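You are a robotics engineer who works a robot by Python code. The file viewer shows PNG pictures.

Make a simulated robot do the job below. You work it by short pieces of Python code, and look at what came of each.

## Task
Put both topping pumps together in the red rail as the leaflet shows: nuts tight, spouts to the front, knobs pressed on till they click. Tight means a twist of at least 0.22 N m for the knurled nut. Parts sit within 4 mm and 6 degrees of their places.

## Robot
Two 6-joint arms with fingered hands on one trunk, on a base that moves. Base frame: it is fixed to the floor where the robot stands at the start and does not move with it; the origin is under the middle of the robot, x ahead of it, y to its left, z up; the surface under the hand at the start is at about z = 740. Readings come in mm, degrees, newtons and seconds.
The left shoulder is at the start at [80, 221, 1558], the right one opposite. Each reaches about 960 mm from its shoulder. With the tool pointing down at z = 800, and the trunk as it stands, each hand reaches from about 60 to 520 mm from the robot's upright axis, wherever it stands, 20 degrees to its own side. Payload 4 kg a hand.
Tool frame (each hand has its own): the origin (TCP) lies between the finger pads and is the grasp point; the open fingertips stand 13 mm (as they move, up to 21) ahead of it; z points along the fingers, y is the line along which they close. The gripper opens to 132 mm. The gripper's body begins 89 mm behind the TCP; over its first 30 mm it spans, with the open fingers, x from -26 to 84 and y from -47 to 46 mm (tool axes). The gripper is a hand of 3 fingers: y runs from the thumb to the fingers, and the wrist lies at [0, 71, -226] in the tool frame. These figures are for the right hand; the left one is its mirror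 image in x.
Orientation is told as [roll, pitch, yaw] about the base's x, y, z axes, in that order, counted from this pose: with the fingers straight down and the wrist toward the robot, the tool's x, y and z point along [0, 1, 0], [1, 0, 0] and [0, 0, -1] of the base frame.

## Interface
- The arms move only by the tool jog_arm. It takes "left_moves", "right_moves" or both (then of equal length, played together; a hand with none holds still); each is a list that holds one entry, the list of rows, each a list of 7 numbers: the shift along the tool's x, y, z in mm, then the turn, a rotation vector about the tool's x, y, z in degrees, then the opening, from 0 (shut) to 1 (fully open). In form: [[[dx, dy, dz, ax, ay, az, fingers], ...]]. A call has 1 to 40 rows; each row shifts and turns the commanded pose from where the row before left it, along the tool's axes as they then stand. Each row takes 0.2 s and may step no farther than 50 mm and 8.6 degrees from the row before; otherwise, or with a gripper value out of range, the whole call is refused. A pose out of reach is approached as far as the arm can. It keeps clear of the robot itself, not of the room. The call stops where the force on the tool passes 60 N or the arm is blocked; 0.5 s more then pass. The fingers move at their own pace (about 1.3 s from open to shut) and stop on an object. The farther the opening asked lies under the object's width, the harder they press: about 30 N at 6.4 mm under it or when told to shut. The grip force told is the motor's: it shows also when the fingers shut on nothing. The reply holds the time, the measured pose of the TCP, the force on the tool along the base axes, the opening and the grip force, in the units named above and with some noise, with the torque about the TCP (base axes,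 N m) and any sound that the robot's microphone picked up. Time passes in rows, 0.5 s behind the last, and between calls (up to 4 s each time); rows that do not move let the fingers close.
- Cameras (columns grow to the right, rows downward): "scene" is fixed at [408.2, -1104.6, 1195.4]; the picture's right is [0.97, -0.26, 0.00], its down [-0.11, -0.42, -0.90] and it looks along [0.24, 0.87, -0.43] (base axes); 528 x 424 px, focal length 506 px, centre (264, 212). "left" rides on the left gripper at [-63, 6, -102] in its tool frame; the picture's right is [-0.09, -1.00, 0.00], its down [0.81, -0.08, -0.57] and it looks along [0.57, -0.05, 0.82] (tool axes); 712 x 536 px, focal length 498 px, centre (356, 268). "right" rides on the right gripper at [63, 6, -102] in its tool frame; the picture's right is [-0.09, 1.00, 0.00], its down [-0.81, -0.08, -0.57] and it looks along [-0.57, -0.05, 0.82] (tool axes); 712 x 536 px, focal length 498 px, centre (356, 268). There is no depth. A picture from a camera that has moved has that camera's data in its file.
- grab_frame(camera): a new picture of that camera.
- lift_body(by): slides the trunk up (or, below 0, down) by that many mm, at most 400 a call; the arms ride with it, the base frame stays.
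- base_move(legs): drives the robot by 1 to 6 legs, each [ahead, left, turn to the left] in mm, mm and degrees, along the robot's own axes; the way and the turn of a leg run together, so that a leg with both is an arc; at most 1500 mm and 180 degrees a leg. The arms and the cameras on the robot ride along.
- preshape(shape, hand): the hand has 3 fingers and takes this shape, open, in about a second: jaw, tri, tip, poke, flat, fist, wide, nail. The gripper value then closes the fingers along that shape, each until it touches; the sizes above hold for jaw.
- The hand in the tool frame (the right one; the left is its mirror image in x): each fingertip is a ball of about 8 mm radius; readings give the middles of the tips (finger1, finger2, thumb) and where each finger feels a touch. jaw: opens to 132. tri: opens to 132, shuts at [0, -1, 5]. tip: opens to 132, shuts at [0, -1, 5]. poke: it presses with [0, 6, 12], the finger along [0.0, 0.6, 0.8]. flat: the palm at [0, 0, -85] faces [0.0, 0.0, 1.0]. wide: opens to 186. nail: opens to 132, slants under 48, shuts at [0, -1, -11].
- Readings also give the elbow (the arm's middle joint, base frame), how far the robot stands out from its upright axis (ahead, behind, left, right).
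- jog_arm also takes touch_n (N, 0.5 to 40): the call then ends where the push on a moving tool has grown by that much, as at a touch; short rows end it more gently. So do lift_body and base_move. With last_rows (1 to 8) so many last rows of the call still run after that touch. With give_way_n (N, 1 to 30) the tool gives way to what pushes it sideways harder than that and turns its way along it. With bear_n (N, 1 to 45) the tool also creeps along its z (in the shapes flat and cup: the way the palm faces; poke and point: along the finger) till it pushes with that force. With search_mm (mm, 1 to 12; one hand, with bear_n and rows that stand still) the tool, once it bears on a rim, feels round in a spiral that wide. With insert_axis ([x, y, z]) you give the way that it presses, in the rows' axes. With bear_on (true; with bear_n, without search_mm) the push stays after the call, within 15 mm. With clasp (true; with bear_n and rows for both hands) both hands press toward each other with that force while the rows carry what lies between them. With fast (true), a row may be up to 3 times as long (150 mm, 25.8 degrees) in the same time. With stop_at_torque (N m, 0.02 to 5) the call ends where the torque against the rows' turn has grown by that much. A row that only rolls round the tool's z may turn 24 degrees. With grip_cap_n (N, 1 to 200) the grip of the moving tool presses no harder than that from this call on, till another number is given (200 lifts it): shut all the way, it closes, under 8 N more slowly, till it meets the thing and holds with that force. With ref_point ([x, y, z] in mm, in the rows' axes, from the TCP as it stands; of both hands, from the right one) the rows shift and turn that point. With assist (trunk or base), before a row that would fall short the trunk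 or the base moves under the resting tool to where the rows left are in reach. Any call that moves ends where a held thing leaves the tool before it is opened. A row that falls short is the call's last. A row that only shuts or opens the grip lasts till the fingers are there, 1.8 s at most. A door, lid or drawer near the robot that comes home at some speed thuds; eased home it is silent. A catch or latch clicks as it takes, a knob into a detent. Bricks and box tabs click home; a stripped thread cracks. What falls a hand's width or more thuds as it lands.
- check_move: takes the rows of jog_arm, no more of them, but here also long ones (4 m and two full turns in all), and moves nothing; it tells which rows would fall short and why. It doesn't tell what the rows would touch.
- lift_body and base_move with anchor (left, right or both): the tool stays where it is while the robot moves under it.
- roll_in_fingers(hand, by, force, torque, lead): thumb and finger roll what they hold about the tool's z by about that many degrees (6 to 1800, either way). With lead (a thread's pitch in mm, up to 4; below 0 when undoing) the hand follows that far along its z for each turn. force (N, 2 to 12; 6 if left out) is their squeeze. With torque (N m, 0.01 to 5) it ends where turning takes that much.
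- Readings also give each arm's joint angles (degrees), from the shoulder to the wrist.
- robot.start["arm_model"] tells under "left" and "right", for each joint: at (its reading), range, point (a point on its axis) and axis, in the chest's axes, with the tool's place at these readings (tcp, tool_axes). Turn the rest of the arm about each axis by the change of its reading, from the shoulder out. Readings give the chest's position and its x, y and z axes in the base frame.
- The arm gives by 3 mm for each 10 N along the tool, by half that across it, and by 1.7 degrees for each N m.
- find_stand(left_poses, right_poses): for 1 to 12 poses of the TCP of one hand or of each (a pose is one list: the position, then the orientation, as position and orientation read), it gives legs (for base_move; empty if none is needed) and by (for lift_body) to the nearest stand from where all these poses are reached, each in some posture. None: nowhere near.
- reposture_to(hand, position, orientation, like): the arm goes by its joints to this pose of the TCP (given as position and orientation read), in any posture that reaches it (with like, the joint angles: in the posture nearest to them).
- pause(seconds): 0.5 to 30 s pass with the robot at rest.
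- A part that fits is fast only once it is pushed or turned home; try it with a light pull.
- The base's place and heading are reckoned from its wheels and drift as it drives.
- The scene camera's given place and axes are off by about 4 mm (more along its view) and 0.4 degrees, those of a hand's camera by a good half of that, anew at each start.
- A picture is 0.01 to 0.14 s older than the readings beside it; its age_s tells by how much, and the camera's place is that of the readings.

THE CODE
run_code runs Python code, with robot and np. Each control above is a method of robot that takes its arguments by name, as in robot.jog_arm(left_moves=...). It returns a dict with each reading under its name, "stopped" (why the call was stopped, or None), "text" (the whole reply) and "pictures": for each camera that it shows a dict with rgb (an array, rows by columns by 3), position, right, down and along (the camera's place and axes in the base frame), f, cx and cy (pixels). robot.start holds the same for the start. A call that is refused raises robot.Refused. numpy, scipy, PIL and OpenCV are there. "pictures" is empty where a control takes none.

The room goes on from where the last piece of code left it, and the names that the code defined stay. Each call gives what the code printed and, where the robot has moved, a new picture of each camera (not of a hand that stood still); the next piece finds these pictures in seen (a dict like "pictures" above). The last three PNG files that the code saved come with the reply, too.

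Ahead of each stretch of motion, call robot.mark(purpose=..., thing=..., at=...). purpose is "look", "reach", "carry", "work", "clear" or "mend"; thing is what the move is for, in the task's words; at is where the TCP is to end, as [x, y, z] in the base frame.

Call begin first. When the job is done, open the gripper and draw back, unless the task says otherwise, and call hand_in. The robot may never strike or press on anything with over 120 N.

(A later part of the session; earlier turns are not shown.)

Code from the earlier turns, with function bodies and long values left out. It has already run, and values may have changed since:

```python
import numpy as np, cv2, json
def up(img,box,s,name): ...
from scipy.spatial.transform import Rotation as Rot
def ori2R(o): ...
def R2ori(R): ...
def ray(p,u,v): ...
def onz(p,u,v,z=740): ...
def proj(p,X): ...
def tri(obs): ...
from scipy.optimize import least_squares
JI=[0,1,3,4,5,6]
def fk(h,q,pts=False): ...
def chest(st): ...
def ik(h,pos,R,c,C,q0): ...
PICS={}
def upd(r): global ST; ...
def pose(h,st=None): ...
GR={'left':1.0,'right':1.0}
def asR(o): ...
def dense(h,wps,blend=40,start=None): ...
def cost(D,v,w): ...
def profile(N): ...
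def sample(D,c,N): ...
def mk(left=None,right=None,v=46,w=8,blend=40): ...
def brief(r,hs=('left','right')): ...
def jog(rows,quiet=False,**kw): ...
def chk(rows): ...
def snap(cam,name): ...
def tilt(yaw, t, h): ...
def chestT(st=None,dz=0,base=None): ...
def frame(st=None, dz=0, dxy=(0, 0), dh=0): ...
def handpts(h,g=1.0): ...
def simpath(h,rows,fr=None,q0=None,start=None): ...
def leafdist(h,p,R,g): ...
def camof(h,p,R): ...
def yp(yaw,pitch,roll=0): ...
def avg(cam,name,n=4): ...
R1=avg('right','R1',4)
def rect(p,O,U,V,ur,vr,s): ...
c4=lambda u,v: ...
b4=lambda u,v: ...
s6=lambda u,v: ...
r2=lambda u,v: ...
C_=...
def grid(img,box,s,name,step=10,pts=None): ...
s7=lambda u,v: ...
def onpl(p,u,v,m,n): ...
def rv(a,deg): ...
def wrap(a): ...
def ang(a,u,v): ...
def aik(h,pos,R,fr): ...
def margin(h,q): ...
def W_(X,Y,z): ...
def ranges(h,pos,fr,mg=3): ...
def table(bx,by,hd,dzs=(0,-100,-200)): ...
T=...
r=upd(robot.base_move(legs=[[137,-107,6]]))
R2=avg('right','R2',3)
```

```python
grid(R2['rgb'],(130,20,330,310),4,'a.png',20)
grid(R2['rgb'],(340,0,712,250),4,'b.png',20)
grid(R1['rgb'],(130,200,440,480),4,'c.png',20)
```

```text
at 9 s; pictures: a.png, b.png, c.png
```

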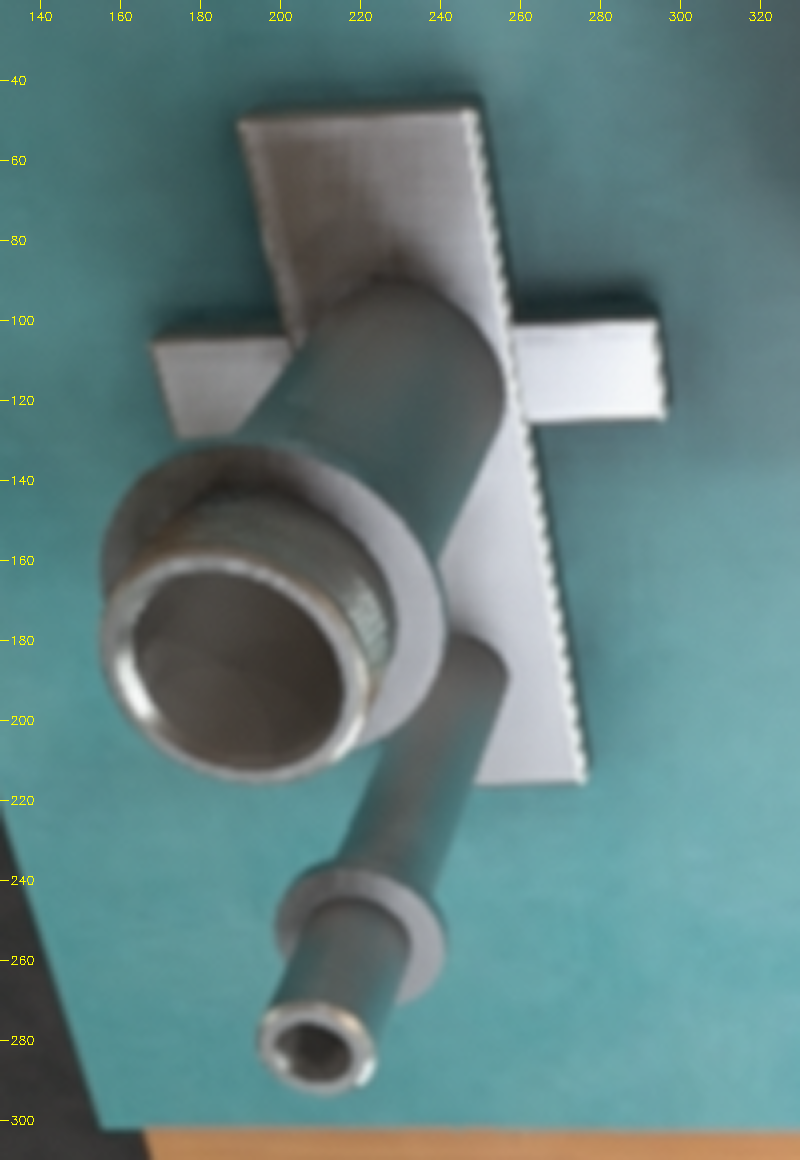

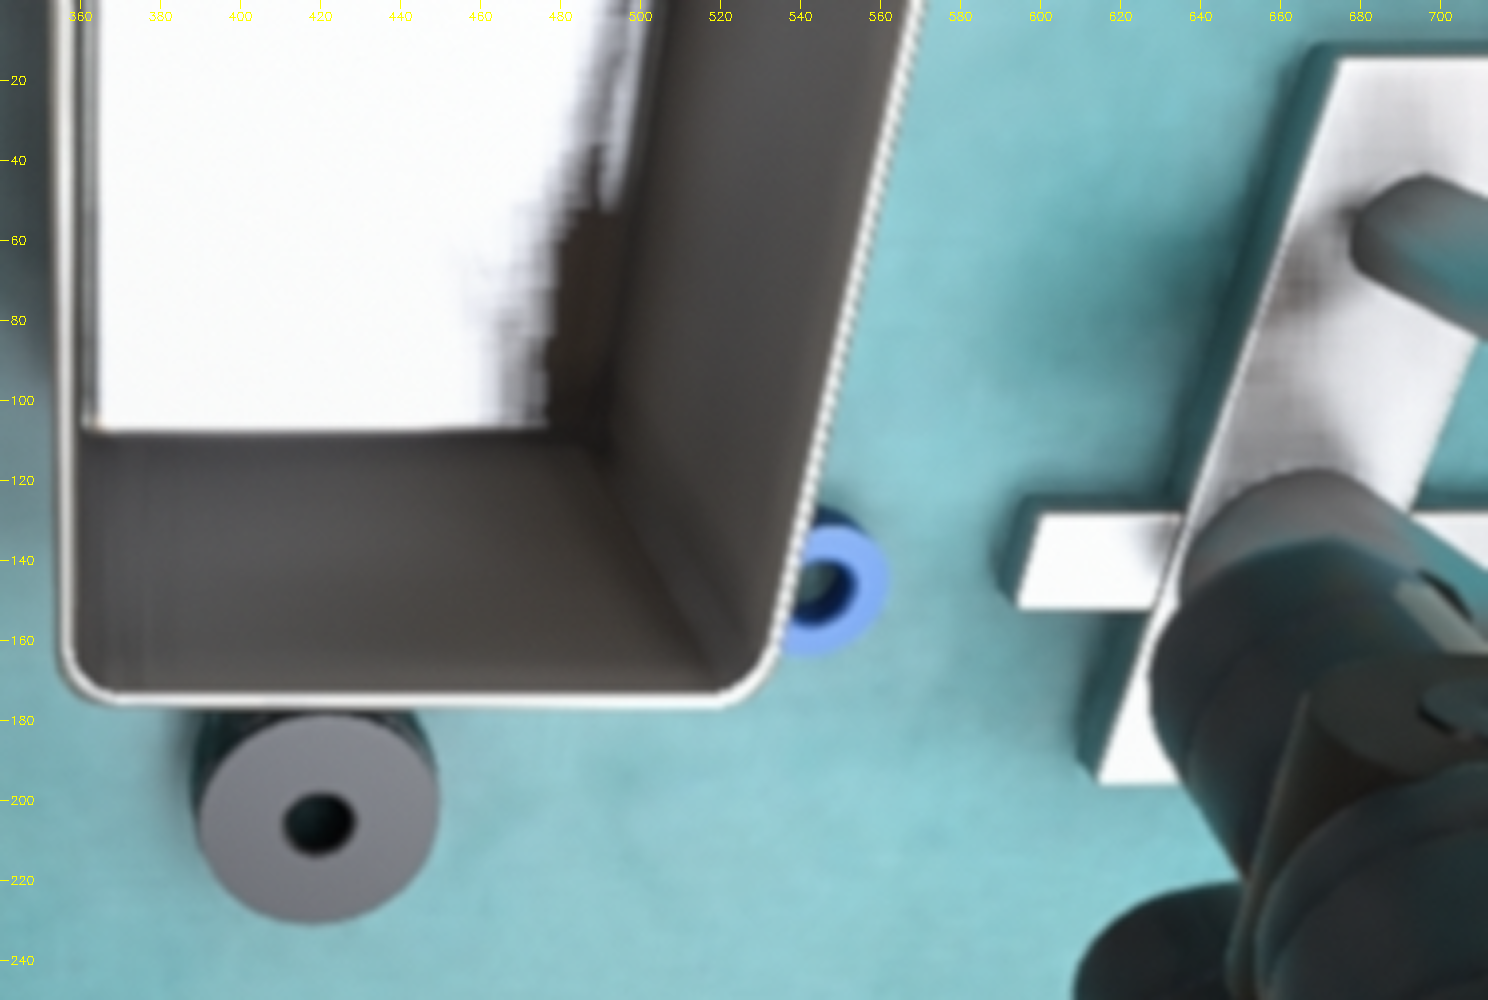

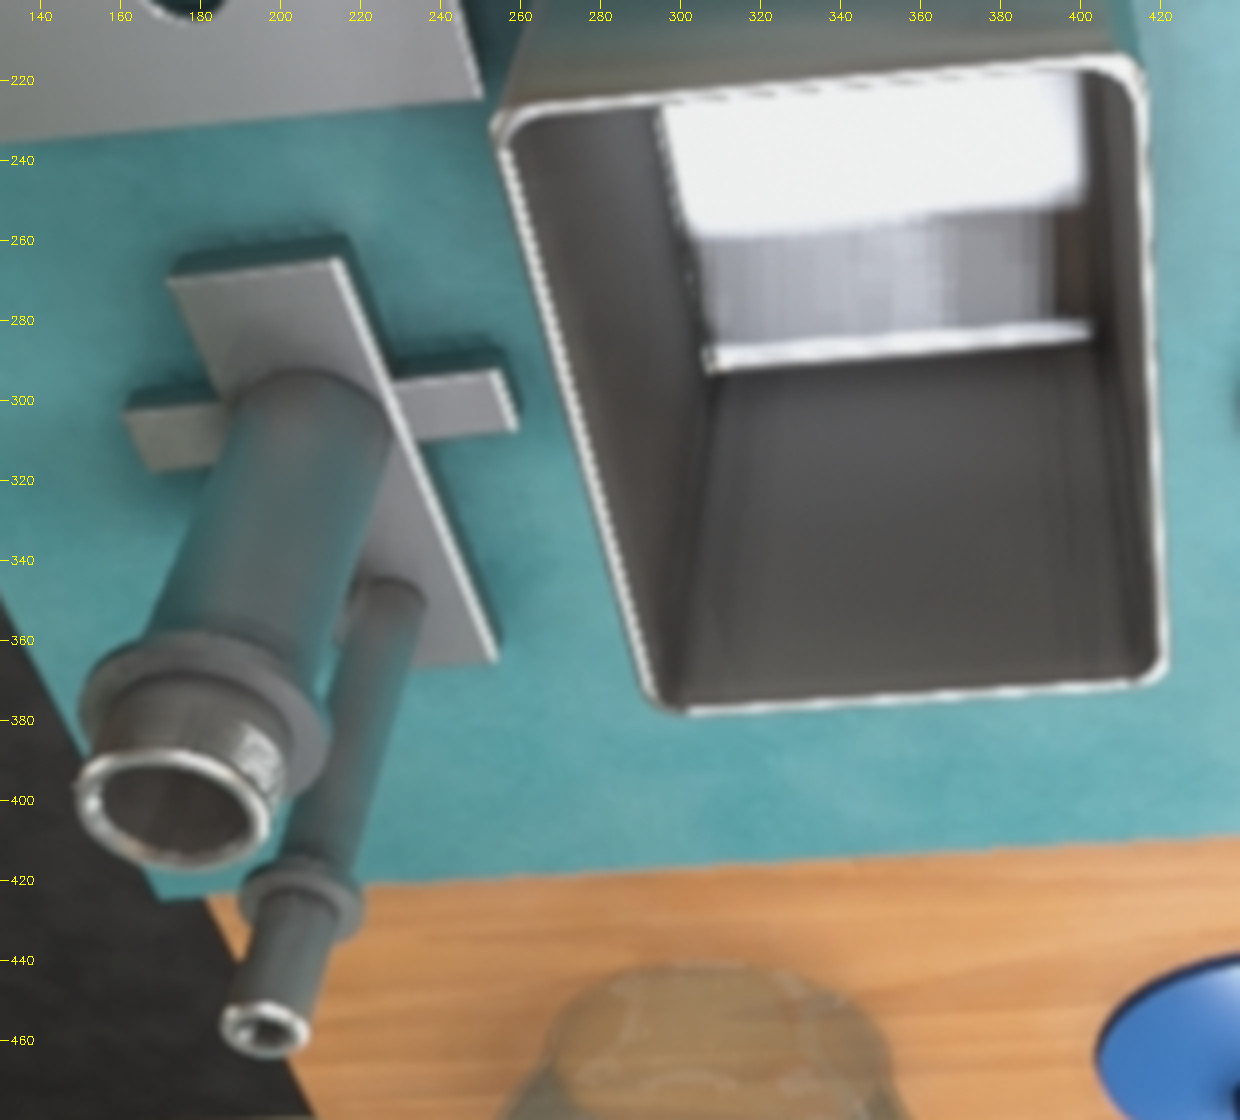

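```python
from scipy.sparse import lil_matrix
OBS={}
def Z(box,s): return lambda u,v:(box[0]+u/s,box[1]+v/s)
def add(view,z,**kw):
    for k,(u,v) in kw.items(): OBS.setdefault(k,{})[view]=tuple(z(u,v))
EPOCH={'L0':0,'R0':0,'L1':0,'R1':0}
def camtype(n): return {'S':'scene','L':'left','R':'right'}[n[0]]
def axes(p):
    M=np.stack([p['right'],p['down'],p['along']],1);U,_,Vt=np.linalg.svd(M);return U@Vt
CAL={'scene':np.zeros(6),'left':np.zeros(6),'right':np.zeros(6),'drift':np.zeros(3)};VE={};PT={}
USE='cam'
def given(n):
    p=PICS[n];h=camtype(n)
    if h=='scene' or USE=='cam': return np.array(p['position'],float),axes(p)
    s=1 if h=='right' else -1;t,R=pose(h,p.get('st',robot.start))
    a=np.array([-.571*s,-.0523,.819]);r=np.array([-.0915,.9958*s,0]);M=axes(dict(right=r,along=a,down=np.cross(a,r)))
    return t+R@np.array([63*s,6,-102]),R@M
def corr(n,cal=None,ve=None,g=None):
    cal=cal or CAL;o,M=g or given(n);c=cal[camtype(n)]
    e=ve if ve is not None else VE.get(n,np.zeros(6))
    o=o+M@c[:3]+e[:3];M=Rot.from_rotvec(np.radians(e[3:])).as_matrix()@M@Rot.from_rotvec(np.radians(c[3:])).as_matrix()
    if EPOCH.get(n,1)==0:
        d=cal['drift'];Zr=rv([0,0,1],d[2]);o=Zr@o+np.r_[d[:2],0];M=Zr@M
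    p=PICS[n];return dict(position=o,right=M[:,0],down=M[:,1],along=M[:,2],f=p['f'],cx=p['cx'],cy=p['cy'],rgb=p['rgb'])
EXTRA=[]
def ba(sv=(0.6,0.08),show=True):
    names=[k for k in OBS if len(OBS[k])>=2];views=sorted({v for k in names for v in OBS[k]});hv=[v for v in views if v[0]!='S']
    G={v:given(v) for v in views}
    X0=[tri([(corr(v),*uv) for v,uv in OBS[k].items()])[0] for k in names]
    x0=np.r_[CAL['scene'],CAL['left'],CAL['right'],CAL['drift'],np.zeros(6*len(hv)),np.ravel(X0)]
    idx={v:[(i,OBS[k][v]) for i,k in enumerate(names) if v in OBS[k]] for v in views}
    idx={v:(np.array([a for a,b in l]),np.array([b for a,b in l])) for v,l in idx.items()}
    def un(x): return dict(scene=x[:6],left=x[6:12],right=x[12:18],drift=x[18:21]),{v:x[21+6*i:27+6*i] for i,v in enumerate(hv)},x[21+6*len(hv):].reshape(-1,3)
    pri=np.r_[[4,4,6,.4,.4,.4],[2.2,2.2,3,.25,.25,.25],[2.2,2.2,3,.25,.25,.25],[5,5,.5],np.tile([sv[0]]*3+[sv[1]]*3,len(hv))]
    def res(x):
        cal,ve,X=un(x);r=[x[:len(pri)]/pri]
        for v in views:
            i,uv=idx[v];e=((proj(corr(v,cal,ve.get(v,np.zeros(6)),G[v]),X[i])-uv)/0.45).ravel();r.append(np.sign(e)*np.sqrt(2*4*(np.sqrt(1+e*e/4)-1)))
        D=dict(zip(names,X))
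        for f in EXTRA: r.append(np.atleast_1d(f(D)))
        return np.concatenate(r)
    s=least_squares(res,x0,method='lm',max_nfev=40*len(x0));cal,ve,X=un(s.x);CAL.update(cal);VE.update(ve);PT.update(zip(names,X))
    if show:
        with np.printoptions(precision=2):
            print('cost',round(s.cost,1),{k:v for k,v in CAL.items()})
            for v in views:
                i,uv=idx[v];e=proj(corr(v),X[i])-uv;w=np.argmax(np.linalg.norm(e,axis=1));print(v,len(i),'rms',np.sqrt((e**2).mean()).round(2),'worst',names[i[w]],e[w],VE.get(v,''))
    return names
I1=lambda u,v:(u,v)
za=Z((130,20),4);zb=Z((340,0),4);zc=Z((130,200),4)
add('R2',za,ft1=(478,107),ft2=(236,119),ft3b=(589,783),tab2=(658,318),tab2b=(667,418),tab1n=(149,341),tab1=(177,439),cylR=(237,666),tubR=(316,1048),tcorner=(102,1130))
add('R2',zb,blue=(818,591),nutR=(320,824),f2a=(1340,58),f2c=(1097,784),t2a=(1041,513),t2b=(1016,609))
add('R1',zc,ft1=(340,258),ft2=(167,280),ft3b=(499,661),tab2=(502,368),tab2b=(519,430),tab1n=(120,410),tab1=(152,473),cylR=(174,808),tubR=(265,1029),tcorner=(160,901))
add('R1',r2,blue=(912,614),f2a=(1067,435),f2c=(1045,666),t2a=(996,583),t2b=(995,612))
for k in ['cyl2','tub2','lid1','lid2','lid3','lid4','big','small','yel','spr1']:
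    OBS[k]={'S1':C_[k][0],'R1':C_[k][1]}
add('S1',c4,cylR=(762,583),tubR=(884,524),ft1=(586,868),ft2=(662,921),tab1=(830,917),tab2=(611,806),nutR=(610,625),ft3b=(836,778))
del OBS['ft3b']['S1']
for k,(a,b) in dict(TR=(s7(1008,229),r2(157,212)),k11=(s7(331,630),r2(1150,768)),nut8=(s7(606,490),r2(787,526)),fa=(s7(553,685),r2(972,398)),fab=(s7(480,895),r2(1181,285)),lblue=(s7(845,560),r2(565,82)),rail1=(s7(470,232),r2(766,985)),lknob=(s7(598,808),r2(1006,199))).items():
    OBS[k]={'S1':a,'L1':b}
add('L2',I1,TR=(208.5,239.5),nut8=(510,393),lblue=(432,174),lknob=(628,162),plLtop=(199,30),knobL=(336,75))
add('S1',s6,plLtop=(1097,176),knobL=(888,348))
OBS['knobR']={'S1':(235.5,356),'R0':(459,59)};add('R0',I1,lid2=(633,68))
del OBS['knobR'],OBS['knobL']
for USE in('tcp','cam'):
    VE.clear();N_=ba()
for k in N_: print(k,PT[k],end='; ')
```

```text
cost 325.9 {'scene': array([-1.71,  0.24,  1.33, -0.3 , -0.01,  0.02]), 'left': array([-0.06,  0.45,  0.14, -0.07,  0.  , -0.07]), 'right': array([-0.05, -1.68, -2.  ,  0.11,  0.07,  0.07]), 'drift': array([-0.08,  2.05,  0.06])}
L1 8 rms 0.31 worst lknob [-0.16 -0.94] [ 0.06 -0.19 -0.3  -0.06  0.01 -0.  ]
L2 5 rms 17.51 worst lknob [ 0.1  55.36] [-0.09  0.21  0.31  0.07 -0.    0.01]
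R0 1 rms 0.02 worst lid2 [ 0.03 -0.01] [ 0.1   0.06  0.04  0.   -0.01  0.01]
R1 25 rms 0.24 worst f2a [0.96 0.5 ] [-0.17  0.17  0.27  0.03  0.05 -0.01]
R2 16 rms 0.2 worst f2a [-0.58 -0.42] [ 0.12 -0.26 -0.31 -0.02 -0.05  0.  ]
S1 26 rms 1.45 worst lknob [6.5  7.94] 
cost 326.7 {'scene': array([-0.72,  0.32,  0.82, -0.3 ,  0.01, -0.11]), 'left': array([-0.76,  0.32,  0.87, -0.08, -0.05, -0.12]), 'right': array([-0.09, -1.4 , -1.18, -0.  ,  0.07, -0.01]), 'drift': array([0.25, 3.42, 0.04])}
L1 8 rms 0.29 worst lknob [-0.16 -0.94] [ 0.11 -0.16 -0.28 -0.07 -0.01  0.  ]
L2 5 rms 17.49 worst lknob [ 0.1 55.3] [-0.08  0.19  0.31  0.07  0.    0.01]
R0 1 rms 0.01 worst lid2 [ 0.01 -0.  ] [ 0.04  0.01  0.02  0.   -0.    0.  ]
R1 25 rms 0.24 worst f2a [0.98 0.5 ] [-0.15  0.2   0.45  0.04  0.03 -0.01]
R2 16 rms 0.2 worst f2a [-0.59 -0.43] [ 0.09 -0.25 -0.49 -0.04 -0.03  0.01]
S1 26 rms 1.48 worst lknob [6.58 8.19] 
ft1 [ 765.4 -546.7  747.4]; ft2 [ 774.7 -586.7  749.6]; ft3b [ 894.2 -514.1  749.6]; tab2 [ 795.4 -511.5  746.7]; tab2b [ 813.  -507.5  748.5]; tab1n [ 818.4 -604.   746.3]; tab1 [ 835.7 -598.4  748.4]; cylR [ 814.9 -554.6  864.6]; tubR [ 873.1 -540.2  874.1]; tcorner [1024.1 -623.3  739. ]; blue [ 793.1 -318.8  748.8]; nutR [ 854.3 -401.6  762.2]; f2a [ 689.7 -273.4  748. ]; f2c [ 821.3 -245.3  747.2]; t2a [ 770.8 -283.7  747.8]; t2b [ 789.7 -278.7  746.3]; cyl2 [ 769.3 -236.3  864.3]; tub2 [ 711.5 -248.   873.4]; lid1 [ 572.8 -543.4  746.5]; lid2 [ 595.1 -651.   747.9]; lid3 [ 741.1 -620.2  748.4]; lid4 [ 718.7 -513.2  748.7]; big [ 636.8 -586.3  748.7]; small [ 695.6 -573.8  749. ]; yel [ 553.9 -319.4  758.9]; spr1 [ 546.3 -433.2  798.6]; TR [ 578.8  201.5 1001.9]; k11 [318.3 447.4 813.4]; nut8 [433.8 324.9 893.3]; fa [405.4 299.  822.6]; fab [368.3 277.9 746.9]; lblue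 [513.  186.3 893. ]; rail1 [393.9 488.2 967.1]; lknob [431.9 252.3 762.2]; plLtop [806.4 180.9 847.2];
at 9 s; pictures: none, as the robot has not moved
```

```python
del OBS['lknob']['L2']
USE='cam';VE.clear();N_=ba()
def P_(v,u,w,z): return onz(corr(v),u,w,z)
def T_(*o): return tri([(corr(v),*uv) for v,uv in o])
# sub-pixel edge tools
from scipy.ndimage import map_coordinates,gaussian_filter
def edgefind(img,uv,nrm,rng=4,pol=0,chan=None,sig=0.7):
    g=img.astype(float)
    if chan is not None: g=(g@np.array(chan,float))[...,None]
    g=gaussian_filter(g,(sig,sig,0));t=np.arange(-rng-1,rng+1.01,.25)
    Q=uv[:,None,:]+t[None,:,None]*nrm[:,None,:]-0.5
    pr=np.stack([map_coordinates(g[...,c],[Q[...,1],Q[...,0]],order=1,mode='nearest') for c in range(g.shape[2])],-1)
    d=pr[:,4:]-pr[:,:-4];tt=t[2:-2]
    s=np.linalg.norm(d,axis=2) if pol==0 else np.maximum(pol*d.sum(2)/np.sqrt(d.shape[2]),0)
    s=gaussian_filter(s,(0,1.5));i=np.clip(np.argmax(s,1),1,s.shape[1]-2);k=np.arange(len(i))
    a,b,c=s[k,i-1],s[k,i],s[k,i+1];off=np.clip(0.5*(a-c)/np.minimum(a-2*b+c,-1e-9),-1,1)
    return tt[i]+off*.25,b
def seg(a,b,n=20,pol=0,chan=None,lo=0,hi=1):
    a=np.array(a,float);b=np.array(b,float);t=np.linspace(lo,hi,n)[:,None];return (a+t*(b-a),np.tile((b-a)/np.linalg.norm(b-a),(n,1)),pol,chan)
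def circ(c,r,a0=0,a1=360,n=36,pol=0,chan=None,Rm=None):
    a=np.radians(np.linspace(a0,a1,n,endpoint=(a1-a0<360)));Rm=np.eye(3) if Rm is None else Rm
    return (np.array(c,float)+r*np.stack([np.cos(a),np.sin(a),0*a],1)@Rm.T,np.stack([-np.sin(a),np.cos(a),0*a],1)@Rm.T,pol,chan)
def pn(cam,X,Tg):
    uv=proj(cam,X);d=proj(cam,X+0.1*Tg)-uv;d/=np.linalg.norm(d,axis=1,keepdims=True);return uv,np.stack([-d[:,1],d[:,0]],1)
def fit(model,x0,cams,rngs=(5,3,2),prior=None,thr=4,show=True):
    # model(x,i)->list of curves; for a curve run counter-clockwise (seen from above) the normal points outward; pol>0: brighter outside
    x=np.array(x0,float)
    for rng in rngs:
        D=[]
        for i,cam in enumerate(cams):
            for j,(X,Tg,pol,ch) in enumerate(model(x,i)):
                uv,n=pn(cam,X,Tg);H,Wd=cam['rgb'].shape[:2];o,s=edgefind(cam['rgb'],uv,n,rng,pol,ch)
                ok=(s>thr)&(uv[:,0]>2)&(uv[:,0]<Wd-2)&(uv[:,1]>2)&(uv[:,1]<H-2)&(np.abs(o)<rng)
                D.append((i,j,uv+o[:,None]*n,n,ok))
        def res(x):
            M=[model(x,i) for i in range(len(cams))]
            r=[((proj(cams[i],M[i][j][0])-t)*n).sum(1)[ok] for i,j,t,n,ok in D]
            if prior is not None: r.append(0.4*(x-np.array(x0))/np.array(prior))
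            return np.concatenate(r)
        s=least_squares(res,x,loss='soft_l1',f_scale=.4);x=s.x
    if show:
        with np.printoptions(precision=2): print('fit',x,'n',len(s.fun),'med',np.median(np.abs(s.fun)).round(2))
    return x
def over(cam,curves,name,s=3,pad=25,box=None):
    uv=np.concatenate([proj(cam,c[0]) for c in curves]);H,Wd=cam['rgb'].shape[:2]
    box=box or (max(uv[:,0].min()-pad,0),max(uv[:,1].min()-pad,0),min(uv[:,0].max()+pad,Wd),min(uv[:,1].max()+pad,H))
    return grid(cam['rgb'],box,s,name,20,uv)
def rectc(cx,cy,z,yaw,L,Wd,n=16,pol=0,chan=None,m=8,sides='FRBL'):
    Zr=rv([0,0,1],yaw);c=np.array([cx,cy,z]);P=[c+Zr@[a*L/2,b*Wd/2,0] for a,b in[(-1,1),(-1,-1),(1,-1),(1,1)]]
    return [seg(P[i],P[(i+1)%4],n,pol,chan,m/[Wd,L][i%2],1-m/[Wd,L][i%2]) for i in range(4) if 'FRBL'[i] in sides]
cams=[corr('R1'),corr('R2')]
def mj(x,i): return rectc(*x,pol=-1,m=12,sides='FRBL' if i==0 else 'RBL')+rectc(*x[:4],x[4]-3.6,x[5]-3.6,pol=1,m=12,sides='FRBL' if i==0 else 'RBL')
xj=fit(mj,[718,-427,845,12.8,141,101],cams,rngs=(6,3,2))
over(cams[0],mj(xj,0),'a.png',4);over(cams[1],mj(xj,1),'b.png',4)
for z in (820,825,830):print('rail',z,[P_('S1',*s6(*p),z) for p in[(232,347),(445,596),(950,508),(645,287)]])
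print('railbottom',[P_('S1',*s6(*p),740) for p in[(472,843),(951,745)]])
```

```text
cost 19.7 {'scene': array([-0.17, -0.19, -0.72, -0.36, -0.04,  0.06]), 'left': array([-0.48,  0.11,  0.28,  0.  , -0.12, -0.17]), 'right': array([-0.14, -1.26, -0.76,  0.04,  0.1 ,  0.01]), 'drift': array([-0.31,  4.07,  0.01])}
L1 8 rms 0.1 worst lblue [ 0.14 -0.24] [ 0.   -0.13 -0.31 -0.01  0.03 -0.02]
L2 4 rms 0.14 worst nut8 [ 0.19 -0.16] [ 0.01  0.14  0.34  0.01 -0.05  0.02]
R0 1 rms 0.01 worst lid2 [ 0.01 -0.01] [ 0.03  0.03  0.    0.   -0.    0.  ]
R1 25 rms 0.24 worst f2a [0.97 0.5 ] [-0.03  0.16  0.48  0.04  0.02 -0.  ]
R2 16 rms 0.2 worst f2a [-0.59 -0.42] [-0.   -0.2  -0.52 -0.03 -0.02  0.01]
S1 26 rms 0.22 worst lblue [ 0.63 -0.23] 
fit [ 719.22 -427.07  845.27   11.28  142.8   103.25] n 192 med 0.24
rail 820 [array([422.7, 119.8, 820. ]), array([ 477.6, -171.1,  820. ]), array([ 656.9, -135.8,  820. ]), array([598. , 159.2, 820. ])]
rail 825 [array([422.5, 103.5, 825. ]), array([ 476.6, -183.5,  825. ]), array([ 653.6, -148.7,  825. ]), array([595.5, 142.4, 825. ])]
rail 830 [array([422.3,  87.2, 830. ]), array([ 475.7, -195.9,  830. ]), array([ 650.3, -161.6,  830. ]), array([592.9, 125.6, 830. ])]
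railbottom [array([ 477.9, -192.3,  740. ]), array([ 650.6, -159.8,  740. ])]
at 9 s; pictures: a.png, b.png
```

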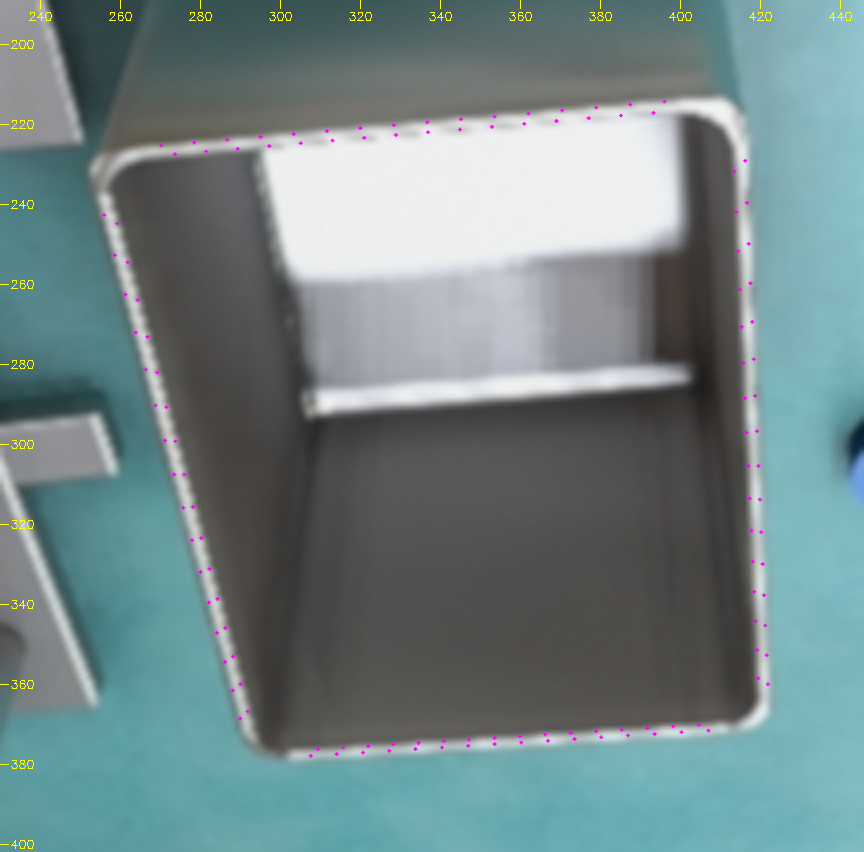

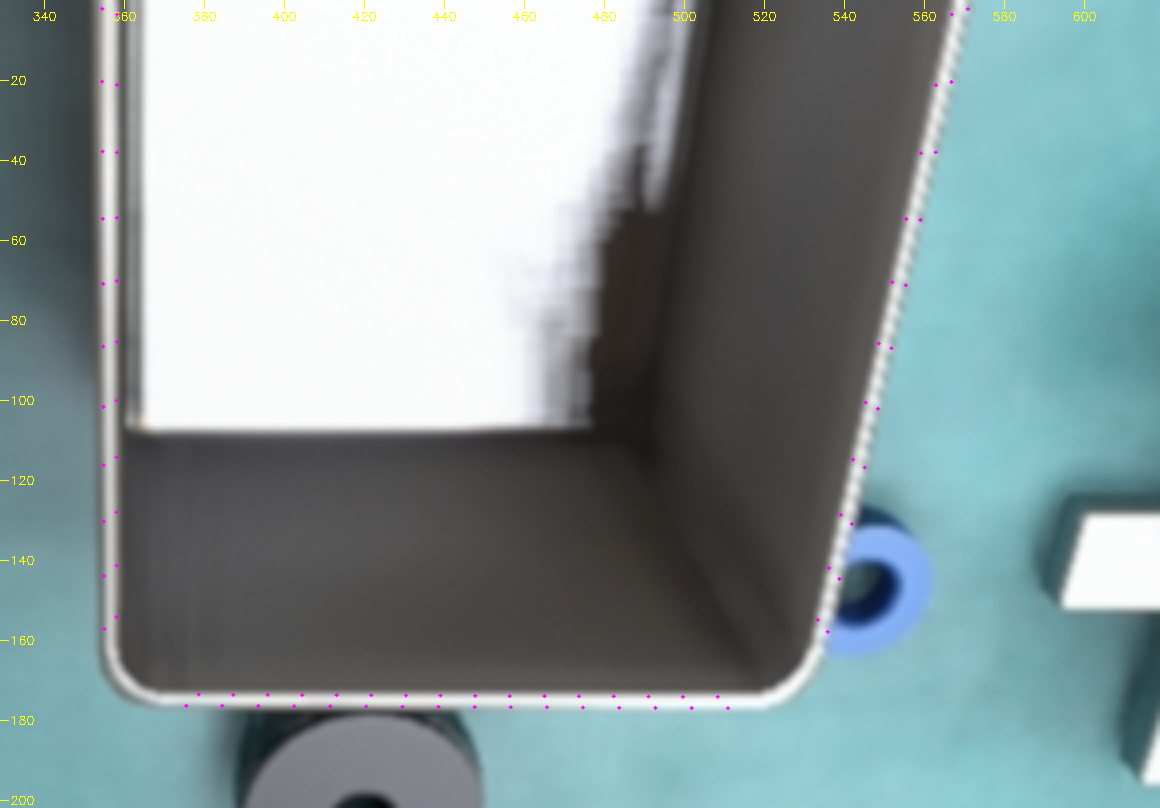

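```python
RC=np.array([536,-33.]);TH=11.2;EX=np.array([np.cos(np.radians(TH)),np.sin(np.radians(TH))]);EY=np.array([-EX[1],EX[0]])
cL=corr('S1')
A=np.array([PT[k] for k in['TR','k11','nut8','fa','fab','lblue','rail1','lknob']]);m=A.mean(0);n=np.linalg.svd(A-m)[2][2];n*=np.sign(n[2])
LB=onpl(cL,*s7(183,781),m,n);LN=n;LU=np.cross([0,0,1],n);LU/=np.linalg.norm(LU);LU*=np.sign(LU[0]);LV=np.cross(LN,LU);LV*=np.sign(LV[2]);LW=(PT['TR']-LB)@LU;LH=(PT['TR']-LB)@LV;print(LB,LW,LH,LB+LW*LU)
def armpts(h,q,fr):
    c,C=fr;T,A,P=fk(h,q,True);P=[c+C@p for p in P]
    return np.array([np.r_[P[3]+t*(P[5]-P[3]),58] for t in np.linspace(0,1,8)]+[np.r_[P[1]+t*(P[3]-P[1]),65] for t in np.linspace(0.3,1,5)])
def allpts(h,p,R,g,q,fr):
    H=handpts(h,g);X=np.c_[p+H[:,:3]@R.T,H[:,3]]
    return X if q is None else np.r_[X,armpts(h,q,fr)]
def leafd(X):
    Y=X[:,:3]-LB;u=Y@LU;v=Y@LV;n=Y@LN
    du=np.maximum(0,np.maximum(-u,u-LW));dv=np.maximum(0,np.maximum(-v,v-LH));return (np.sqrt(du**2+dv**2+n**2)-X[:,3]).min()
def sim(rows,dz=0,starts=None,show=True):
    fr=frame(dz=dz);out={}
    for h in ('left','right'):
        p,R=(starts or {}).get(h) or pose(h);o=[]
        if not(starts and h in starts): p=p+[0,0,dz]
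        for r in rows.get(h,[[0,0,0,0,0,0,GR[h]]]*len(next(iter(rows.values())))):
            p=p+R@r[:3];R=R@Rot.from_rotvec(np.radians(r[3:6])).as_matrix();q=aik(h,p,R,fr);o.append((p,R,q,allpts(h,p,R,r[6],q,fr)))
        out[h]=o
        if show and h in rows:
            qs=[x[2] for x in o if x[2] is not None];jump=np.abs(np.diff(qs,axis=0)).max() if len(qs)>1 else 0
            print(h,'margin',[int(margin(h,x[2])) for x in o],'jump',round(jump),'leaflet',round(min(leafd(x[3]) for x in o)),'end q',None if o[-1][2] is None else o[-1][2][JI].round())
    if show:
        d=min((np.linalg.norm(a[3][:,None,:3]-b[3][None,:,:3],axis=2)-a[3][:,None,3]-b[3][None,:,3]).min() for a,b in zip(out['left'],out['right']));print('arm-arm',round(d))
    return out
def chk(rows):
    r=robot.check_move(**{h+'_moves':[x[:40]] for h,x in rows.items()});print(len(next(iter(rows.values()))),'rows:',r['text']);return r['text'].startswith('every')
def O(yrel,t=0,h='right'):
    # hand yaw relative to the rail; t: fingers tilted toward the rail's back
    return rv([EY[0],EY[1],0],-t)@ori2R([0,0,yrel+TH])
for t in (0,8,15):
    print(t,[round(margin('right',aik('right',p,O(90,t),frame()))) for p in[(719,-427,845),(719,-427,950),(600,-350,950),W_(0,-71,950),W_(0,-71,850)]])
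rows=mk(left=[(W_(40,45,1020),O(50,20)),(W_(125,45,985),O(90))],right=[((719.2,-427.1,890),O(90))])
sim(rows);chk(rows)
cm=camof('left',W_(125,45,985),O(90));print(proj(cm,[W_(a,b,829) for a in(-90,90) for b in(-145,145)]))
```

```text
[244.6 488.8 741.9] 414.8377978719992 300.4138129974477 [448.2 127.3 741.9]
0 [49, 34, 25, 0, 15]
8 [55, 40, 33, 4, 18]
15 [61, 46, 37, 8, 21]
left margin [13, 12, 9, 8, 7, 7, 9, 10, 13, 15, 17, 19, 21, 24, 25, 26] jump 7 leaflet 93 end q [-10.   7.  94.  38. -88. 108.]
right margin [34, 34, 35, 35, 36, 36, 37, 38, 38, 39, 39, 40, 41, 41, 42, 42] jump 2 leaflet 505 end q [ 13.  12.  71. -40. -73. -99.]
arm-arm 260
16 rows: every row is in reach
left fingertips at the last pose, as now bent (base frame): [[649.0, 111.0, 981.0], [626.0, 106.0, 981.0], [666.0, -38.0, 982.0]]
right fingertips at the last pose, as now bent (base frame): [[694.0, -357.0, 886.0], [717.0, -352.0, 886.0], [735.0, -501.0, 887.0]]
[[575.3 388.6]
 [192.2 363.5]
 [686.5 171.3]
 [160.4 123.3]]
at 9 s; pictures: scene
```

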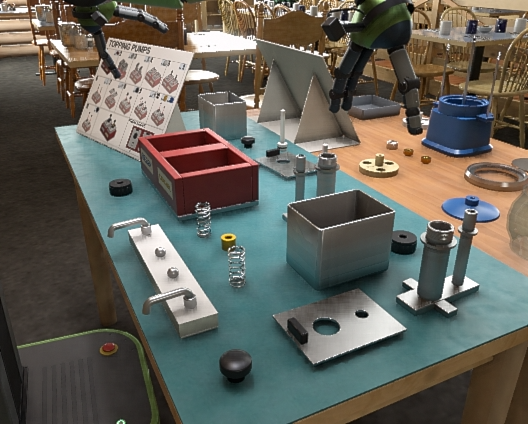

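```python
rows=mk(left=[(W_(40,45,1025),O(50,20)),(W_(130,25,995),O(90))],right=[((718,-427.3,885),O(90,8))])
sim(rows)
if chk(rows):
    robot.mark(purpose='reach',thing='jars',at=[718,-427,885])
    r=jog(rows);print(W_(130,25,995),R2ori(O(90,8)))
    L3=avg('left','L3',3);R3=avg('right','R3',3)
```

```text
left margin [13, 12, 9, 7, 7, 7, 8, 10, 12, 14, 16, 19, 21, 24, 26, 27] jump 7 leaflet 101 end q [-12.   8.  93.  38. -88. 110.]
right margin [34, 35, 36, 37, 38, 39, 40, 41, 42, 43, 44, 45, 46, 47, 48, 49] jump 2 leaflet 507 end q [ 14.   7.  76. -39. -66. -95.]
arm-arm 256
16 rows: every row is in reach
left fingertips at the last pose, as now bent (base frame): [[658.0, 92.0, 991.0], [634.0, 87.0, 991.0], [675.0, -56.0, 992.0]]
right fingertips at the last pose, as now bent (base frame): [[694.0, -357.0, 879.0], [717.0, -352.0, 883.0], [734.0, -501.0, 882.0]]
t 13.7 stopped: None
  left [660.0, 16.0, 997.1] [0.0, 0.2, 101.0] F [0.0, -0.1, 0.4] T [0.0, 0.02, 0.0] w 132.1 gf 0.0 q [-11.9, 8.1, 0.0, 94.2, 38.0, -88.1, 110.2]
  right [718.9, -427.6, 887.2] [-8.0, 0.1, 101.2] F [0.2, 0.6, -0.6] T [0.01, -0.02, -0.03] w 132.0 gf 0.1 q [13.7, 6.6, 0.0, 77.3, -38.6, -66.4, -95.3]
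  > left joints allow a turn about the tool's z of: [50.0, -60.0]
  > right joints allow a turn about the tool's z of: [290.0, -50.0]
[658.7  16.8 995. ] [ -8.    0.  101.2]
at 14 s; pictures: scene, right, left
```

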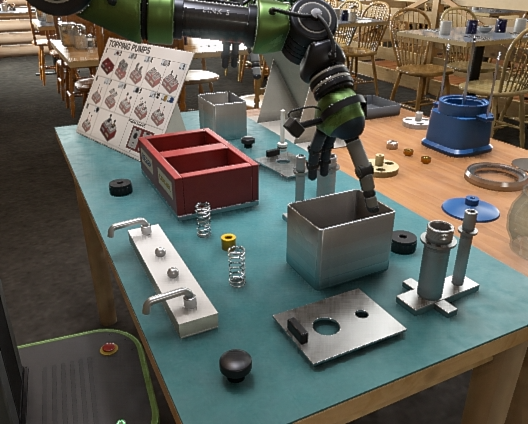

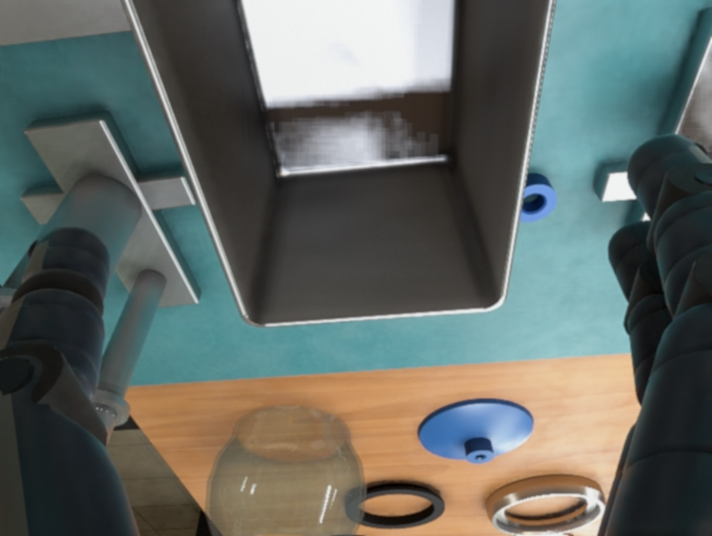

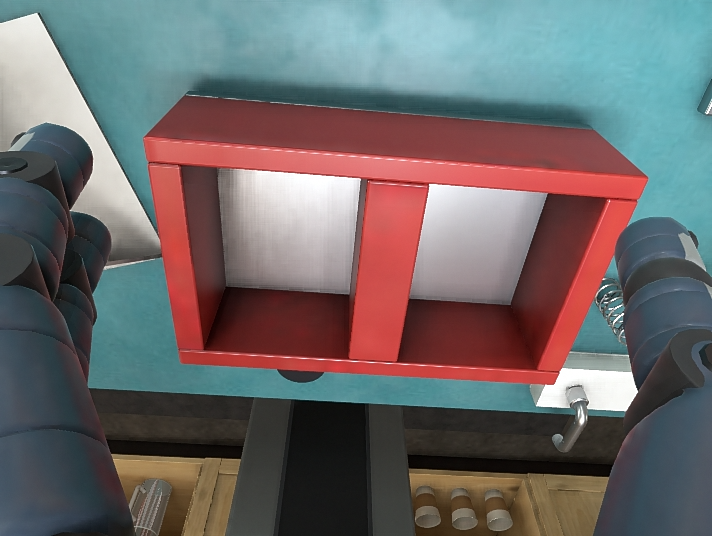

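```python
grid(L3['rgb'],(130,80,410,400),4,'a.png',20)
grid(L3['rgb'],(390,80,712,460),3.5,'b.png',20)
grid(R3['rgb'],(0,90,260,330),4,'c.png',20)
```

```text
at 14 s; pictures: a.png, b.png, c.png
```

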